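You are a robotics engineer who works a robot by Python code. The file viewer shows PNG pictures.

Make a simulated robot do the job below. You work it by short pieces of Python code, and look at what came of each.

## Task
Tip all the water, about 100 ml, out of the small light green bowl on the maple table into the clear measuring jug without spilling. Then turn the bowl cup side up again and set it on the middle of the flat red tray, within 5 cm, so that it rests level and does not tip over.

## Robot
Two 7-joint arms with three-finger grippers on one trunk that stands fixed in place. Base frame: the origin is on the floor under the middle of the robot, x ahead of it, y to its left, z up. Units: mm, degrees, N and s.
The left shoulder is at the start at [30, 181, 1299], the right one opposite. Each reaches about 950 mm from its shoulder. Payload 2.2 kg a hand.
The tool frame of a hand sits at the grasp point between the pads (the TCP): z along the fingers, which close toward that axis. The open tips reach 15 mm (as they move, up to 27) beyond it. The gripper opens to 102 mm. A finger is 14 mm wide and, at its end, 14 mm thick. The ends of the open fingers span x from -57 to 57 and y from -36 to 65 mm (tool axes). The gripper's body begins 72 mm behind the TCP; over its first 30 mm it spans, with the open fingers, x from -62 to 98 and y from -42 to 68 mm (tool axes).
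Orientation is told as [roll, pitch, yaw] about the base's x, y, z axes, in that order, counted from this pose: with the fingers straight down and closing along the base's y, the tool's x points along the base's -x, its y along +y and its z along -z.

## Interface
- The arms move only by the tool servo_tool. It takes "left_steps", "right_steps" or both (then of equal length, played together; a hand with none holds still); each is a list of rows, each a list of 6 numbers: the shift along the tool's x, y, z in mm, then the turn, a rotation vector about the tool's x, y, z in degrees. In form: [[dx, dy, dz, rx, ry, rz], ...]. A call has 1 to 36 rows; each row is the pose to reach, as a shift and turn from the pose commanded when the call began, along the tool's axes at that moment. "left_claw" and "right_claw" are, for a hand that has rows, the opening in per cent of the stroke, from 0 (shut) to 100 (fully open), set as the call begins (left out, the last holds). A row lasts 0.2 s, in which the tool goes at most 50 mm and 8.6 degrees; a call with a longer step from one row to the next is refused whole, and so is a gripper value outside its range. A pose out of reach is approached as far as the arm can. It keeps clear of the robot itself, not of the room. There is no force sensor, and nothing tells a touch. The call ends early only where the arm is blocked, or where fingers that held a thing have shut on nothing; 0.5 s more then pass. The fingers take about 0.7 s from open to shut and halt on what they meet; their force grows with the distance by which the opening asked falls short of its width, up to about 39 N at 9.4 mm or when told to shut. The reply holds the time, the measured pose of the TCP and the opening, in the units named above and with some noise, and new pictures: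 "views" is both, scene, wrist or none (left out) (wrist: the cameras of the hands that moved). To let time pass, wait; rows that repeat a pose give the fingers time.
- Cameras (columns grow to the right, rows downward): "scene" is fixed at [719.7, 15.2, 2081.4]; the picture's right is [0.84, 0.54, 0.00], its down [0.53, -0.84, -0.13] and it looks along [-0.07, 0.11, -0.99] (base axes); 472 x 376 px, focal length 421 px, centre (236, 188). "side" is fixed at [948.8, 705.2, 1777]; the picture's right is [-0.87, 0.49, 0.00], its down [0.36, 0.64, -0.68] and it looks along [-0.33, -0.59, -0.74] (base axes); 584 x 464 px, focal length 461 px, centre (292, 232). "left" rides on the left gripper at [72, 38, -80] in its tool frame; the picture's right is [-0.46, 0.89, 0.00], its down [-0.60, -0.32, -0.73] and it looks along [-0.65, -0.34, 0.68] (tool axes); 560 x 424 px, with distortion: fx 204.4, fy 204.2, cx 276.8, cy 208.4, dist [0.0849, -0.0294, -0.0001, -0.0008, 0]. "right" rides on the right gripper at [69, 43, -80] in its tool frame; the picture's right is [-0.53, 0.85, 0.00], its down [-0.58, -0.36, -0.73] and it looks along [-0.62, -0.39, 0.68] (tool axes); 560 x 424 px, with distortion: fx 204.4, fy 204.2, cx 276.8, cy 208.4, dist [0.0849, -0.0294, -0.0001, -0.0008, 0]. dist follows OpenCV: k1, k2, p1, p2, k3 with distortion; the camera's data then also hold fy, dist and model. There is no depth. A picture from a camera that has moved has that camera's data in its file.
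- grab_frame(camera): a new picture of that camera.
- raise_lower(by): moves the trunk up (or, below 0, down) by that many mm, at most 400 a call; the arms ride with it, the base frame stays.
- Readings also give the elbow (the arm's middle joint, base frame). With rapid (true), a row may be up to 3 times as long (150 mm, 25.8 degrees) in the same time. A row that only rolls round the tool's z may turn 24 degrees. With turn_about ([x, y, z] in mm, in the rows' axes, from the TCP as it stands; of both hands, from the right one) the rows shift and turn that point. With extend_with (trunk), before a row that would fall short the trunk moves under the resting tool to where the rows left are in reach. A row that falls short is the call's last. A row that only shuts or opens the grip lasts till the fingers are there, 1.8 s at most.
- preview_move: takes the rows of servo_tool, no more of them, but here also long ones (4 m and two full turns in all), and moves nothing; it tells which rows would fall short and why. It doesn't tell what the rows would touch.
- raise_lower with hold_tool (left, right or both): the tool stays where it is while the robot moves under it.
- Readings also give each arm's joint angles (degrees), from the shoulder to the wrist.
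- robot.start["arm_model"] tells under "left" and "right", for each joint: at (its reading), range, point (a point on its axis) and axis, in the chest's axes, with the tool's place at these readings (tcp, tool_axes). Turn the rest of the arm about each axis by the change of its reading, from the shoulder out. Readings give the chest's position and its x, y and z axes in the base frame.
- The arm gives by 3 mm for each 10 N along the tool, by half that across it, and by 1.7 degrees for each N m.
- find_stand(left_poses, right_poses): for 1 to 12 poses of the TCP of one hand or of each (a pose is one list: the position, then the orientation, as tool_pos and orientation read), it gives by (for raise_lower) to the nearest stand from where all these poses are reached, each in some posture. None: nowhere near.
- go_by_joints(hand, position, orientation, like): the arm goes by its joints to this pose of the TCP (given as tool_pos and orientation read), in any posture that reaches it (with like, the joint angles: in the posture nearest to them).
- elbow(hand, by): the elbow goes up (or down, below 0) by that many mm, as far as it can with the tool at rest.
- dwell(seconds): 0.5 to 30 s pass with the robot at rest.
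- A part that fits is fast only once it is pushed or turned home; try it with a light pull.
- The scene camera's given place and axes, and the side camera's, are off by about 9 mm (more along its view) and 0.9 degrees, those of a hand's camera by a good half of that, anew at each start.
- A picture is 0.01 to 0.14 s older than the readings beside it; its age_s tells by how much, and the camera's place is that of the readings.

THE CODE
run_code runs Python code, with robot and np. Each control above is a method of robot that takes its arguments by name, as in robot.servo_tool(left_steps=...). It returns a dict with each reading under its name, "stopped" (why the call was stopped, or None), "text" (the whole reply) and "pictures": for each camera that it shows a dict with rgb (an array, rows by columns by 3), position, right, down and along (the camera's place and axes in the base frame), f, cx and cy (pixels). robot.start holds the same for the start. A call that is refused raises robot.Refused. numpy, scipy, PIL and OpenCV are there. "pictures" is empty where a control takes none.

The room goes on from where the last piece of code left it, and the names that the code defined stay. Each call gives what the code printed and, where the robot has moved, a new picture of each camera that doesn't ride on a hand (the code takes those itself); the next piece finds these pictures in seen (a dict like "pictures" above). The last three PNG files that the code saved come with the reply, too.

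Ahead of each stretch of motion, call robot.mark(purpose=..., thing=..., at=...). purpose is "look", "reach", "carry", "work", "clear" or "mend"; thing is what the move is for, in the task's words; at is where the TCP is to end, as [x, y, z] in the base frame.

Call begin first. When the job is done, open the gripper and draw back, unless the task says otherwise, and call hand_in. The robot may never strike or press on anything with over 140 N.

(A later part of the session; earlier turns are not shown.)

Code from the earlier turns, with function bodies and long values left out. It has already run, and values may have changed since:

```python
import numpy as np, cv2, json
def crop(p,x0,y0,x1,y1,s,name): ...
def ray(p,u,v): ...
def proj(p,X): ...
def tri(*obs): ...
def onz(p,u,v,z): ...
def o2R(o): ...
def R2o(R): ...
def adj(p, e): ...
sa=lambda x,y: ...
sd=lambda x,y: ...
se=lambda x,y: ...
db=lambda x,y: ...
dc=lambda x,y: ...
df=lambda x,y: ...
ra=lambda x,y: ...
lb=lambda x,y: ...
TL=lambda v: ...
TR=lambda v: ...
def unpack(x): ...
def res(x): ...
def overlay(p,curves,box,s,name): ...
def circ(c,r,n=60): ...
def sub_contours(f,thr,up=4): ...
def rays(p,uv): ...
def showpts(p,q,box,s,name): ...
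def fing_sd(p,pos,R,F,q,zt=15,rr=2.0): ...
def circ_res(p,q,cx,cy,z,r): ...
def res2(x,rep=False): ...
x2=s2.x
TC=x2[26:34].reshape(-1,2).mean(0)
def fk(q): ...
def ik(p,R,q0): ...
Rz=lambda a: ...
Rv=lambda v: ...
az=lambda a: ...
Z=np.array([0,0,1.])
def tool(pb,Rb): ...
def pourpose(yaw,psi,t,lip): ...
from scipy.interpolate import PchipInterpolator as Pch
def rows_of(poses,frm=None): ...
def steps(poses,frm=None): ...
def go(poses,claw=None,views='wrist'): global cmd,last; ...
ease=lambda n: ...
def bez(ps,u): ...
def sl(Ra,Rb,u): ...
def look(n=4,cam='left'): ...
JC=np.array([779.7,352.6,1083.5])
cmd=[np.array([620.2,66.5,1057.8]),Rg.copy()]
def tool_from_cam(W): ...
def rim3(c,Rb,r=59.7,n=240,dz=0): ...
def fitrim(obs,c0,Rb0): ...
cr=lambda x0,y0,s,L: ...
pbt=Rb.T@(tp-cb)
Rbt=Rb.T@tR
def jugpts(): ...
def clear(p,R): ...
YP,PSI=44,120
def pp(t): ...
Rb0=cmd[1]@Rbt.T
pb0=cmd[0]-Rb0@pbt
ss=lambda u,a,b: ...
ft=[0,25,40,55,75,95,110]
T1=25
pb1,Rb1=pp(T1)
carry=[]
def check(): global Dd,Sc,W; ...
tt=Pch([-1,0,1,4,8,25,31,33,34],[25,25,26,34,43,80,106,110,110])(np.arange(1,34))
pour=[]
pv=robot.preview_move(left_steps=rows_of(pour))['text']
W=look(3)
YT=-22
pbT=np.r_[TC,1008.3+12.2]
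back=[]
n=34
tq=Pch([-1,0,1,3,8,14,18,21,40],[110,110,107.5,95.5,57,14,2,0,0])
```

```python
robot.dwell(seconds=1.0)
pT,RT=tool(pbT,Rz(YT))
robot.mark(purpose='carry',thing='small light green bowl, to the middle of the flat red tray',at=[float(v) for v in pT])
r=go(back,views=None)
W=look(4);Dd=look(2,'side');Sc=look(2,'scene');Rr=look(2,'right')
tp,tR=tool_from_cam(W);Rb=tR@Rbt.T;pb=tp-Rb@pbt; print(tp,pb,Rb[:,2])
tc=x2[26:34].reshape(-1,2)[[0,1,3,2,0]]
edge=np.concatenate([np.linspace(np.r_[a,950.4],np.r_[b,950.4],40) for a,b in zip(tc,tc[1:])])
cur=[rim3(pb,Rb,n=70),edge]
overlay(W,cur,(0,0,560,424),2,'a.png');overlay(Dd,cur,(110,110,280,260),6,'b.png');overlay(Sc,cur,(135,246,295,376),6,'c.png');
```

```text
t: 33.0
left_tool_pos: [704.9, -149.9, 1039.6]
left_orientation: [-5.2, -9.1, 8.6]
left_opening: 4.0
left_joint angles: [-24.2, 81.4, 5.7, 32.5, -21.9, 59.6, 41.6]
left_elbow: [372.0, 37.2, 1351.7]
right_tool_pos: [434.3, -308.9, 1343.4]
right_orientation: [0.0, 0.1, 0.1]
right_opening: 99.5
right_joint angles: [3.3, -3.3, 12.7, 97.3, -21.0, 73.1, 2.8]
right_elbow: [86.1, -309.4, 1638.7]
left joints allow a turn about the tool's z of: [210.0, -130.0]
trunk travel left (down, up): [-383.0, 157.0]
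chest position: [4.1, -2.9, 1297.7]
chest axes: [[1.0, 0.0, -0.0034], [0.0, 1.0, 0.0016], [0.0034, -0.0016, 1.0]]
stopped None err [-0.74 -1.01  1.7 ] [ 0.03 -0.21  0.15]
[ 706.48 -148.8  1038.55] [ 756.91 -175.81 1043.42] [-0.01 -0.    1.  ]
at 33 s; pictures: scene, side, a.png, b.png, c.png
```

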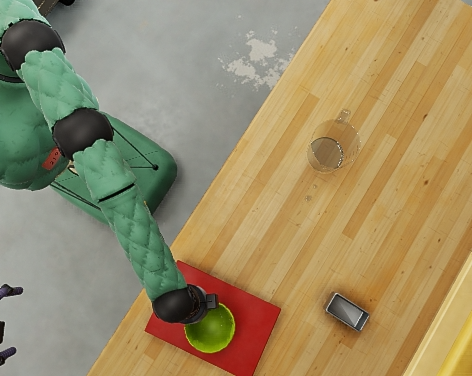

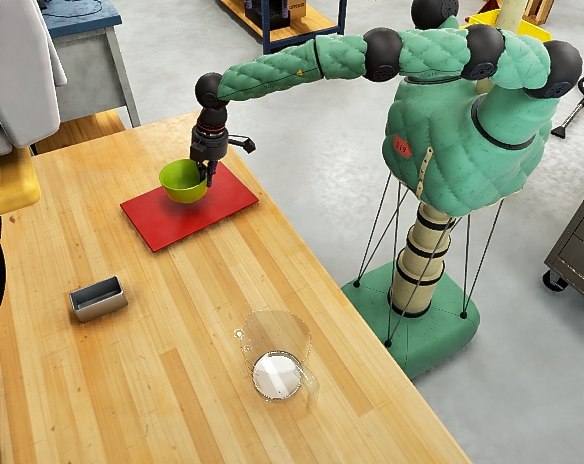

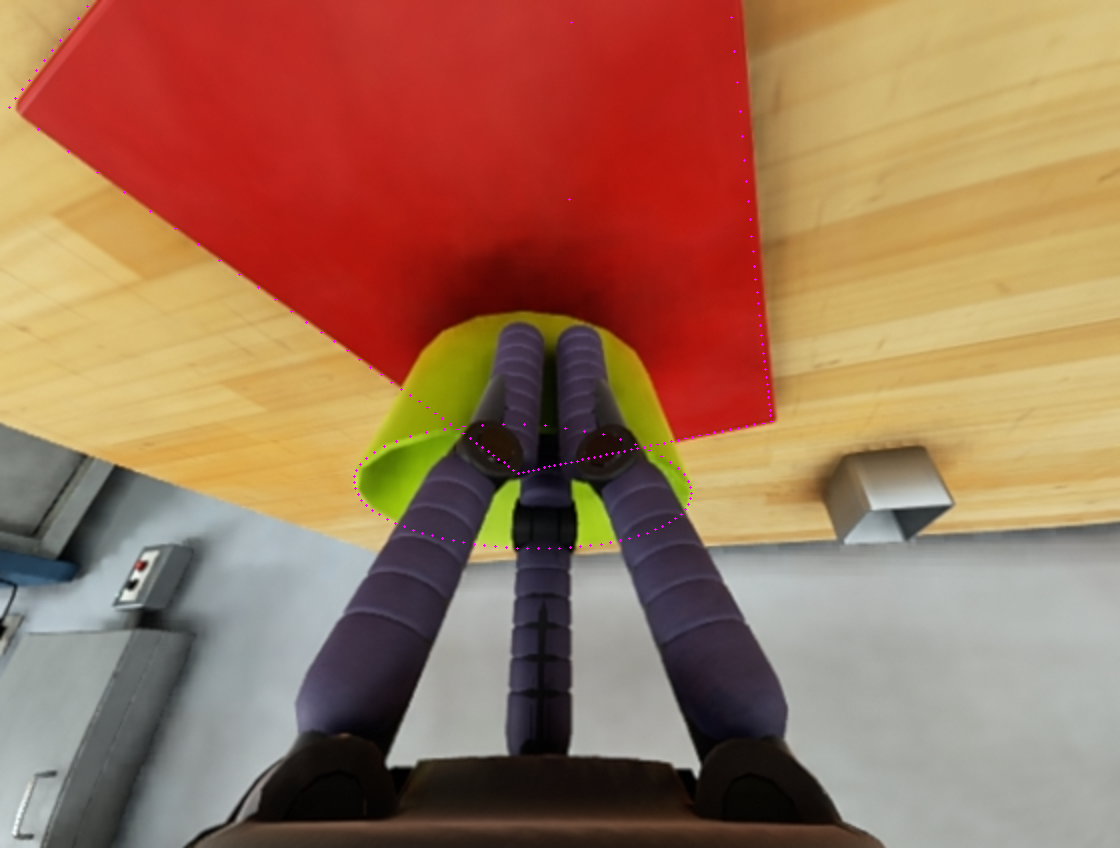

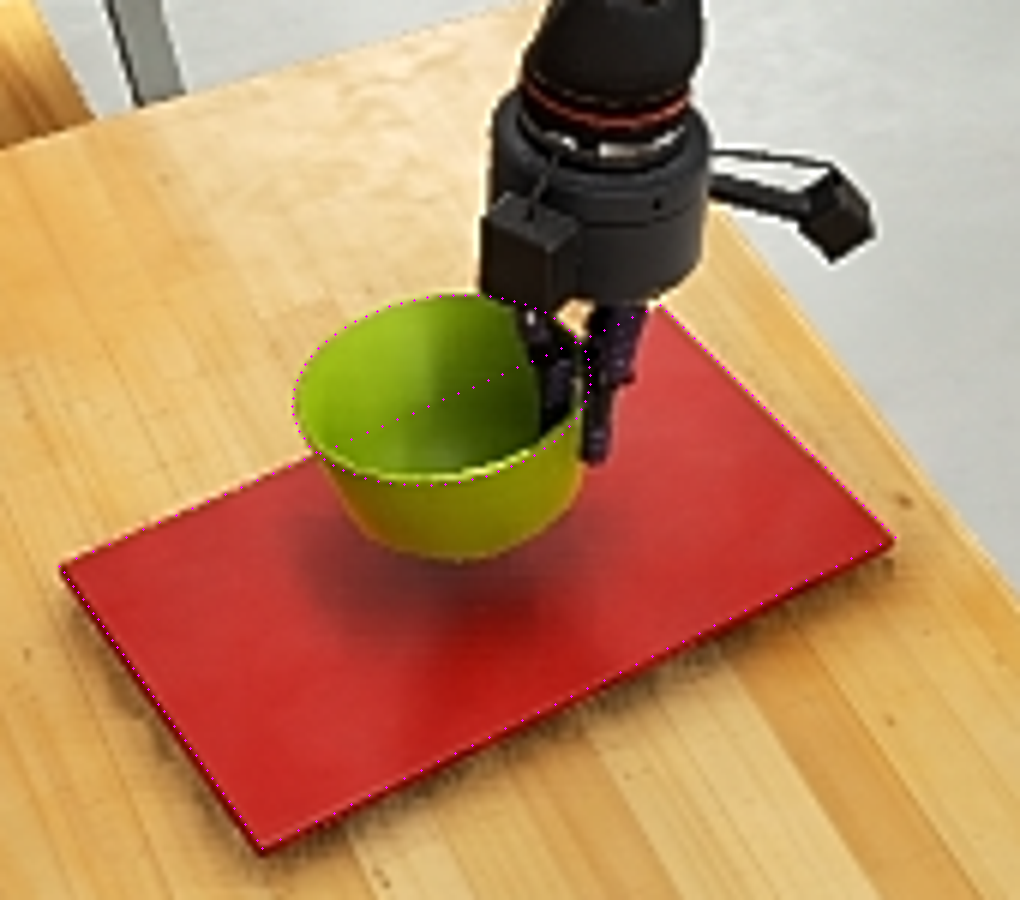

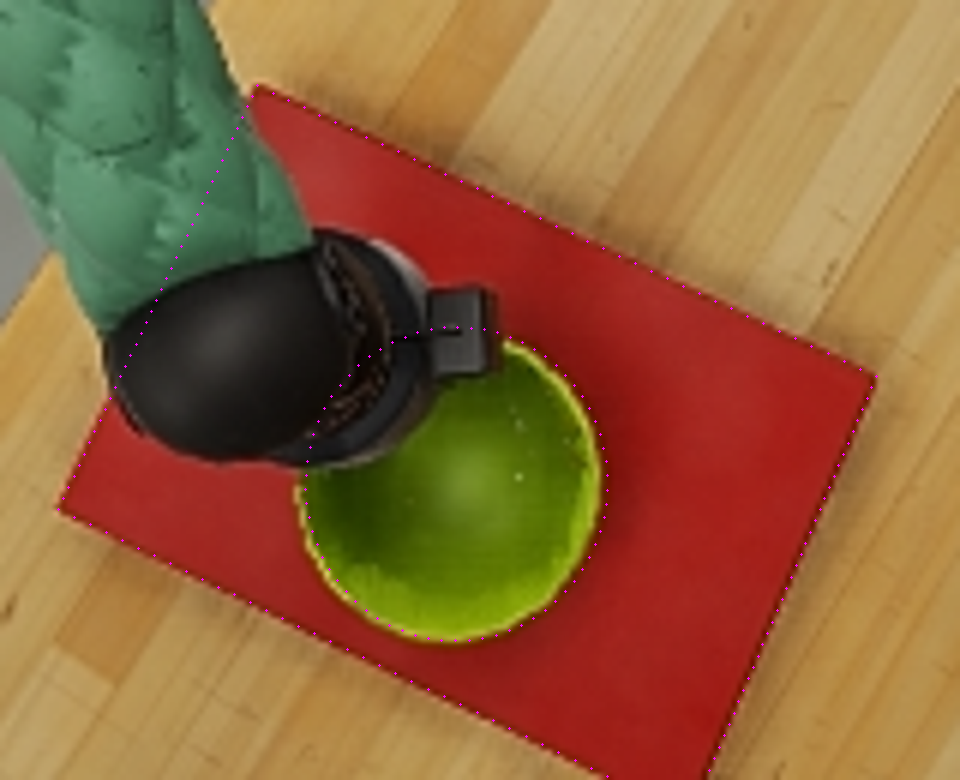

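```python
p0=cmd[0].copy(); Wb=W
r=go([(p0+np.array([0,0,-24.5])*u,cmd[1]) for u in ease(6)],views=None)
W=look(4);Dd=look(1,'side');Rr=look(1,'right')
tp,tR=tool_from_cam(W);Rb=tR@Rbt.T;pb=tp-Rb@pbt; print(tp,pb,Rb[:,2])
cur=[rim3(pb,Rb,n=70),edge]
overlay(W,cur,(0,0,560,424),2,'a.png');overlay(Dd,cur,(110,110,280,260),6,'b.png');crop(Rr,280,40,480,200,5,'c.png')
```

```text
t: 34.5
left_tool_pos: [706.4, -149.9, 1017.3]
left_orientation: [-5.7, -9.4, 8.6]
left_opening: 4.0
left_joint angles: [-23.5, 83.4, 5.9, 31.4, -21.9, 57.9, 41.3]
left_elbow: [373.9, 35.0, 1336.7]
right_tool_pos: [433.8, -309.0, 1343.6]
right_orientation: [0.0, 0.1, 0.0]
right_opening: 99.5
right_joint angles: [3.4, -3.3, 12.7, 97.3, -21.0, 73.1, 2.8]
right_elbow: [86.1, -309.4, 1638.7]
left joints allow a turn about the tool's z of: [210.0, -130.0]
trunk travel left (down, up): [-383.0, 157.0]
chest position: [3.5, -1.7, 1299.0]
chest axes: [[1.0, 0.0, -0.0029], [0.0, 1.0, 0.0016], [0.0029, -0.0016, 1.0]]
stopped None err [ 0.76 -1.01  3.9 ] [-0.42 -0.58  0.07]
[ 706.87 -150.33 1017.94] [ 757.2  -177.45 1023.2 ] [-0.01  0.    1.  ]
at 34 s; pictures: scene, side, a.png, b.png, c.png
```

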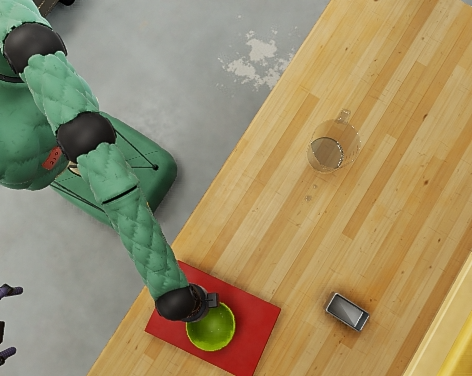

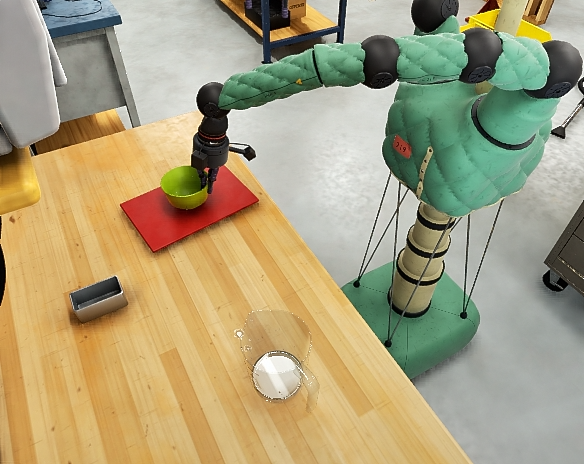

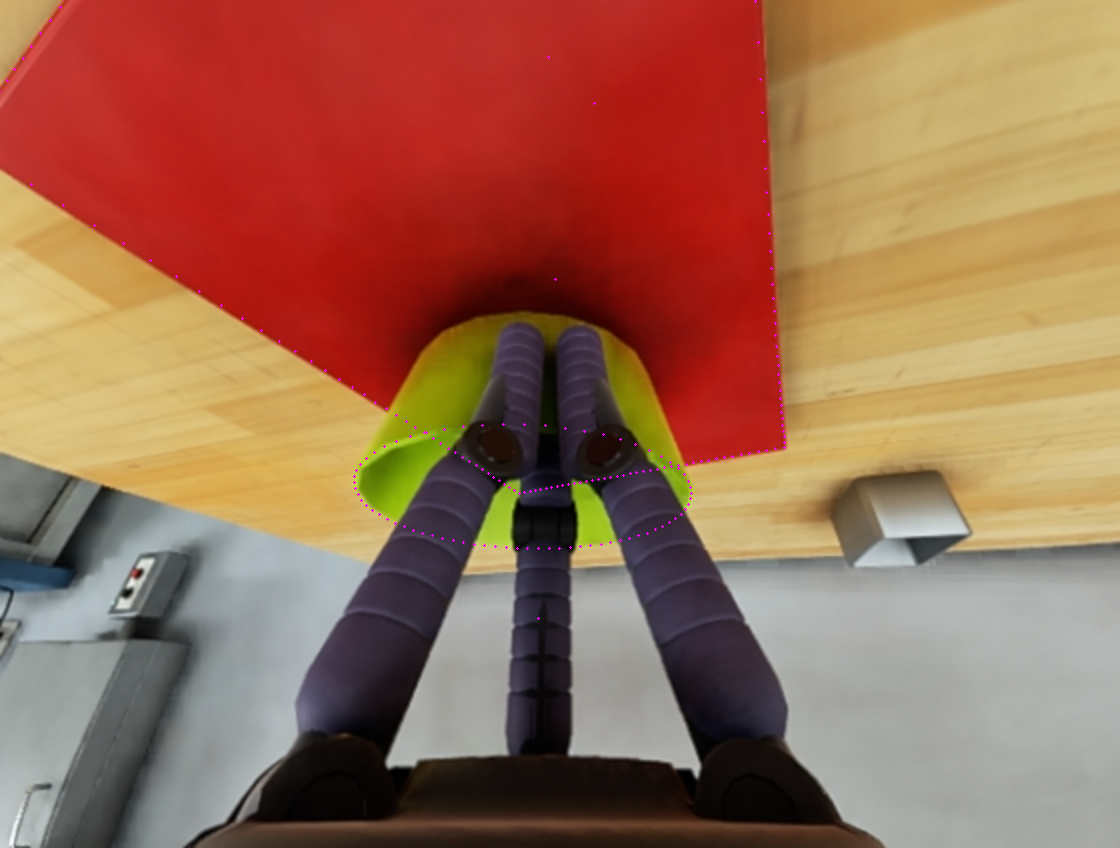

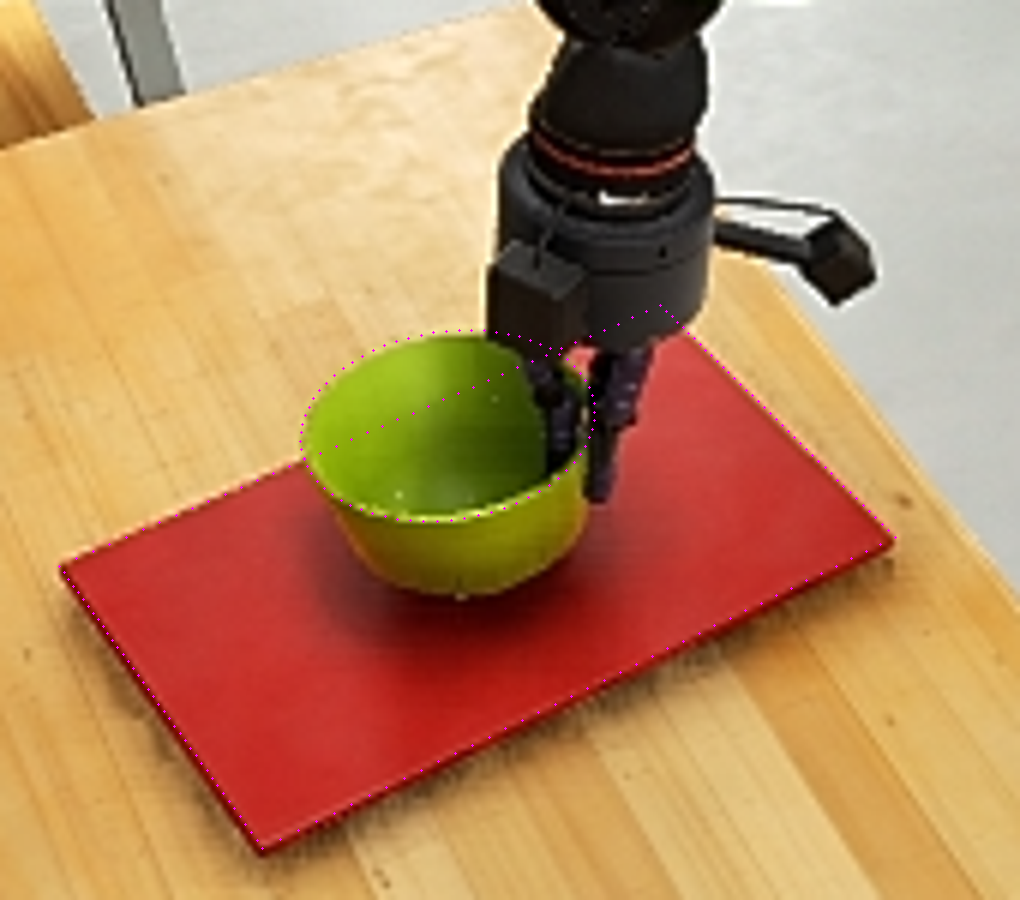

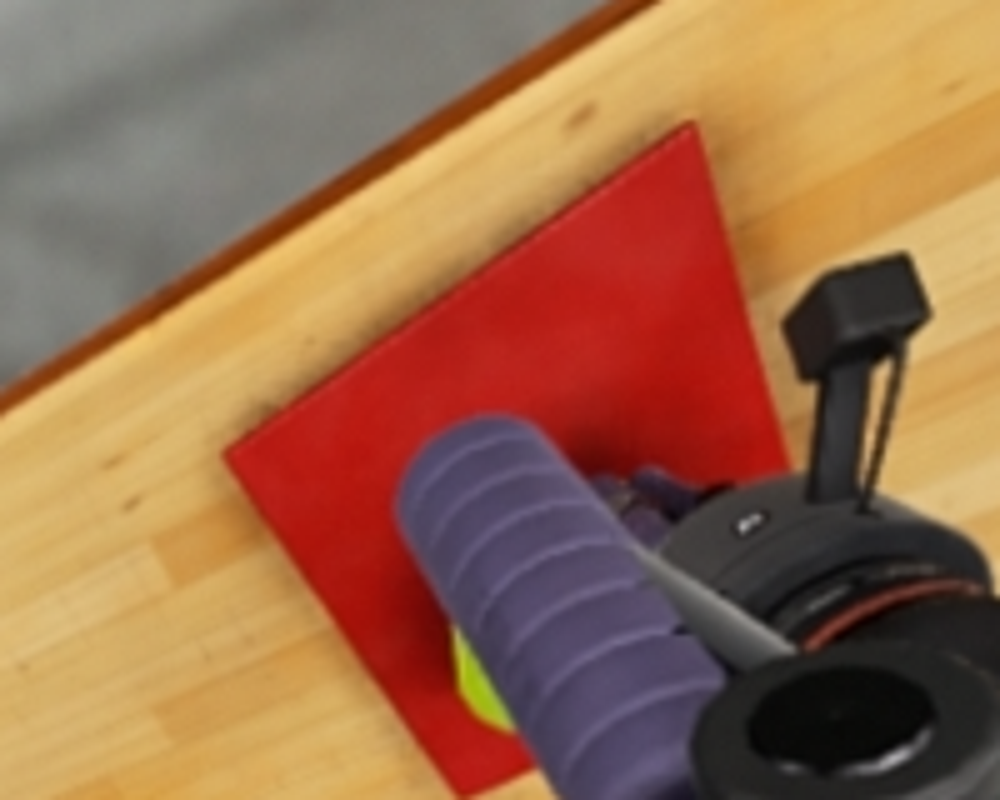

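```python
p0=cmd[0].copy(); Rc=cmd[1].copy(); pe=p0-130*Rc[:,2]+np.array([-45,30,0])
out=[(bez([p0,p0-60*Rc[:,2],p0-110*Rc[:,2],pe],u),Rc) for u in ease(8)]
pv=robot.preview_move(left_steps=rows_of(out))['text']; print(pv); assert 'every row' in pv
robot.mark(purpose='clear',thing='small light green bowl',at=[float(v) for v in pe])
r=go([(p0,Rc)],claw=45,views=None)
assert r['left_opening']>30
r=go(out,views=None)
W=look(3);Dd=look(2,'side');Sc=look(2,'scene')
cur=[circ(np.r_[TC,1021],59.7,70),edge,circ(JC,59.5)]
overlay(W,cur[:1],(0,0,560,424),2,'a.png');overlay(Dd,cur,(60,140,340,420),4,'b.png');overlay(Sc,cur,(135,96,385,376),4,'c.png');
```

```text
every row is in reach
t: 35.4
left_tool_pos: [705.9, -151.1, 1014.6]
left_orientation: [-5.1, -9.2, 8.5]
left_opening: 44.0
left_joint angles: [-23.5, 84.1, 5.5, 30.9, -22.1, 58.6, 41.4]
left_elbow: [372.4, 33.5, 1335.6]
right_tool_pos: [434.2, -309.0, 1343.4]
right_orientation: [0.0, 0.1, 0.1]
right_opening: 99.5
right_joint angles: [3.4, -3.3, 12.7, 97.3, -21.0, 73.1, 2.8]
right_elbow: [86.1, -309.4, 1638.7]
left joints allow a turn about the tool's z of: [210.0, -130.0]
trunk travel left (down, up): [-383.0, 157.0]
chest position: [3.9, -1.8, 1298.9]
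chest axes: [[1.0, 0.0, -0.0033], [0.0, 1.0, 0.0017], [0.0033, -0.0017, 1.0]]
stopped None err [ 0.26 -2.21  1.2 ] [ 0.14 -0.29  0.07]
t: 37.7
left_tool_pos: [638.4, -108.1, 1141.5]
left_orientation: [-5.1, -9.2, 8.5]
left_opening: 44.0
left_joint angles: [-26.4, 50.9, 17.6, 58.8, -23.8, 53.2, 47.3]
left_elbow: [327.4, 93.6, 1490.2]
right_tool_pos: [434.5, -309.2, 1343.2]
right_orientation: [0.0, 0.1, 0.0]
right_opening: 99.5
right_joint angles: [3.4, -3.2, 12.7, 97.2, -21.0, 73.1, 2.7]
right_elbow: [88.1, -310.8, 1639.7]
left joints allow a turn about the tool's z of: [220.0, -120.0]
trunk travel left (down, up): [-383.0, 157.0]
chest position: [3.8, -1.5, 1298.9]
chest axes: [[1.0, 0.0, -0.0032], [0.0, 1.0, 0.0014], [0.0032, -0.0014, 1.0]]
stopped None err [-0.72  2.08  0.19] [ 0.14 -0.29  0.07]
at 38 s; pictures: scene, side, a.png, b.png, c.png
```

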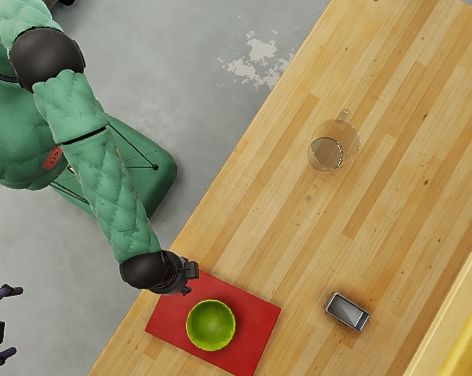

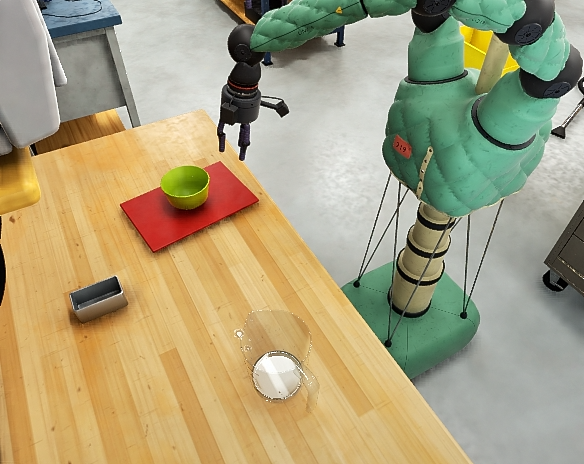

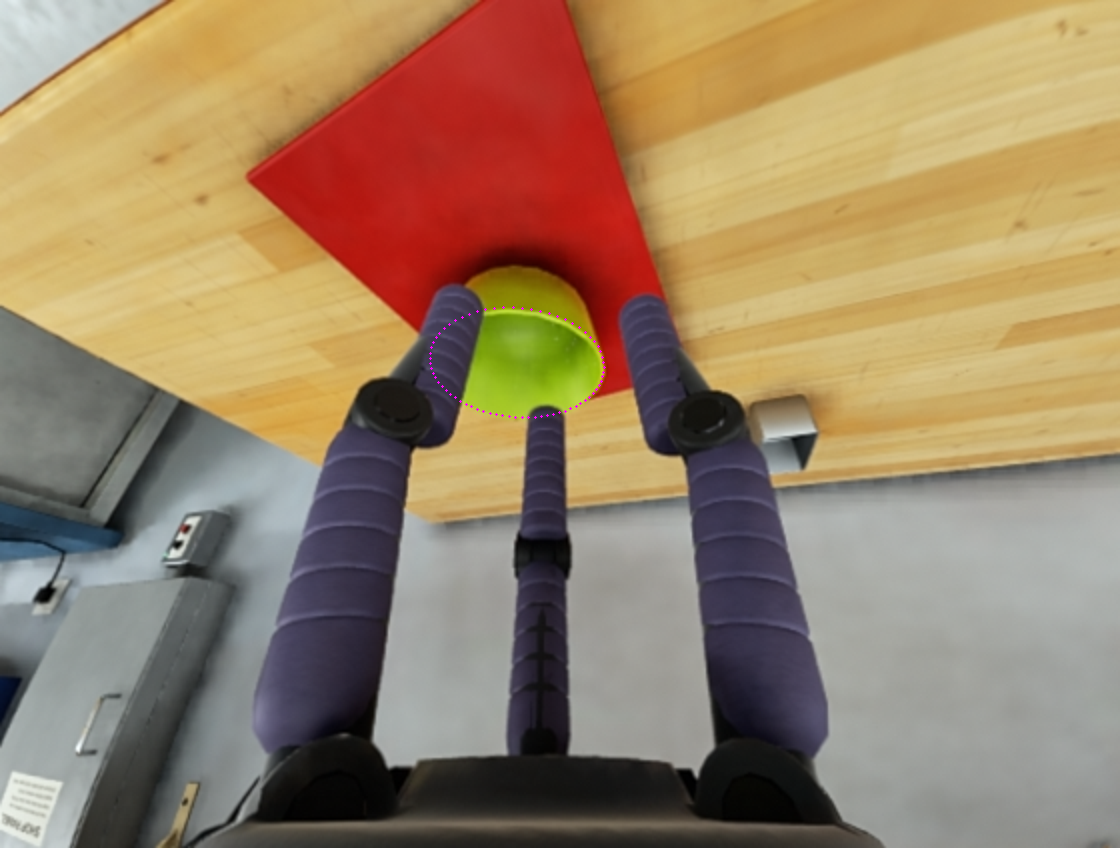

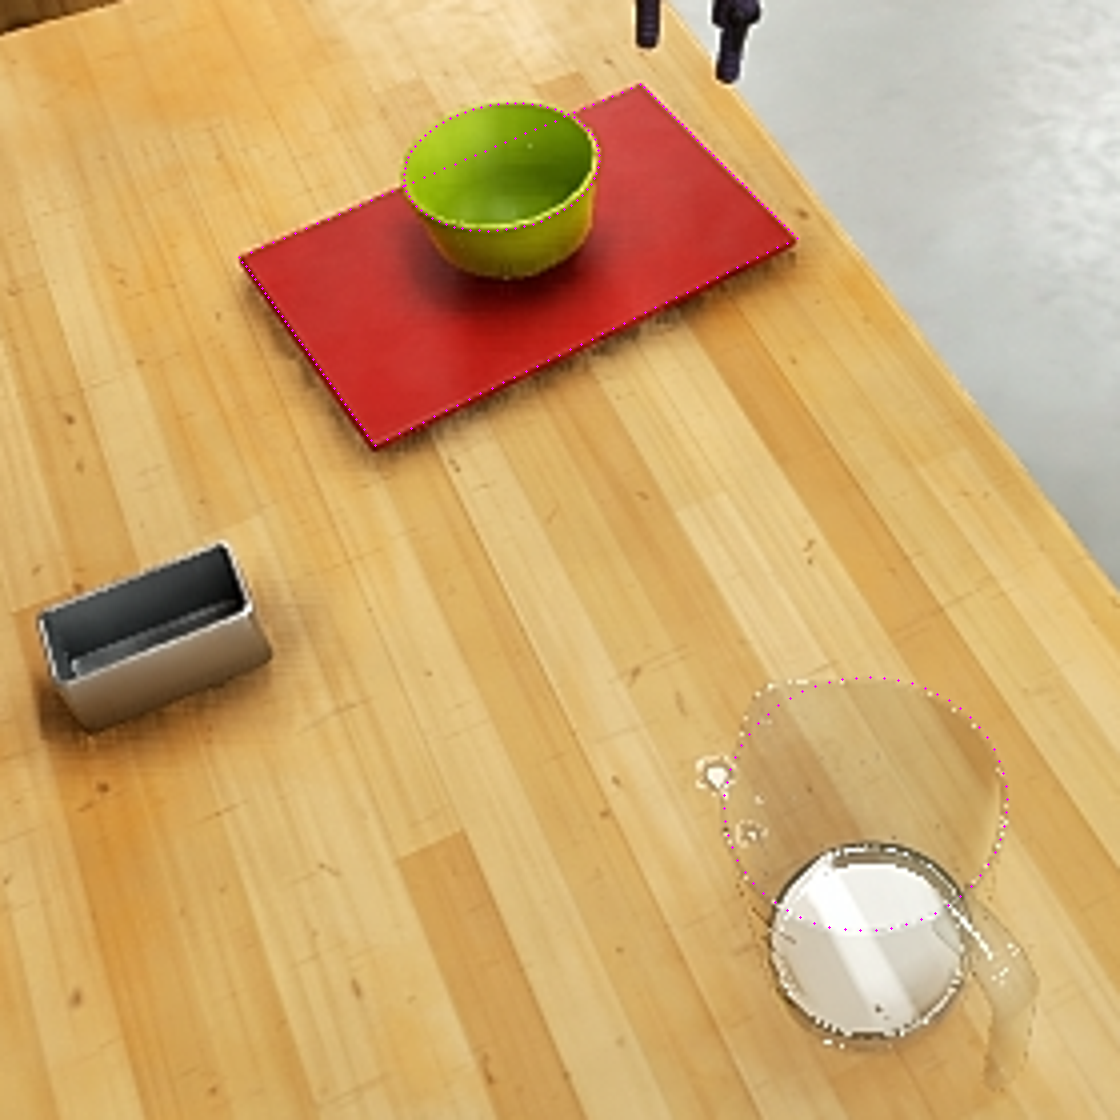

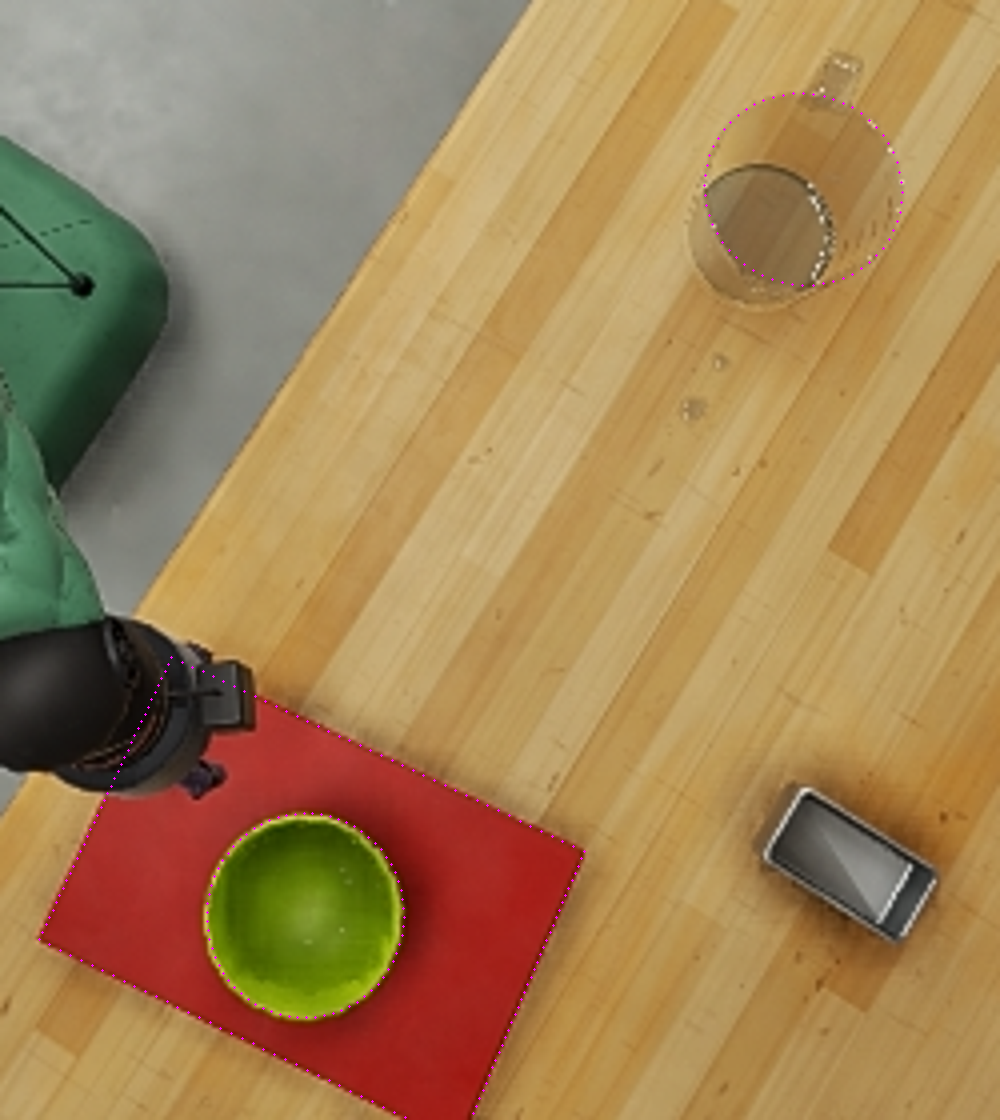

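Request:
hand_in()

```text
Handed in.
```

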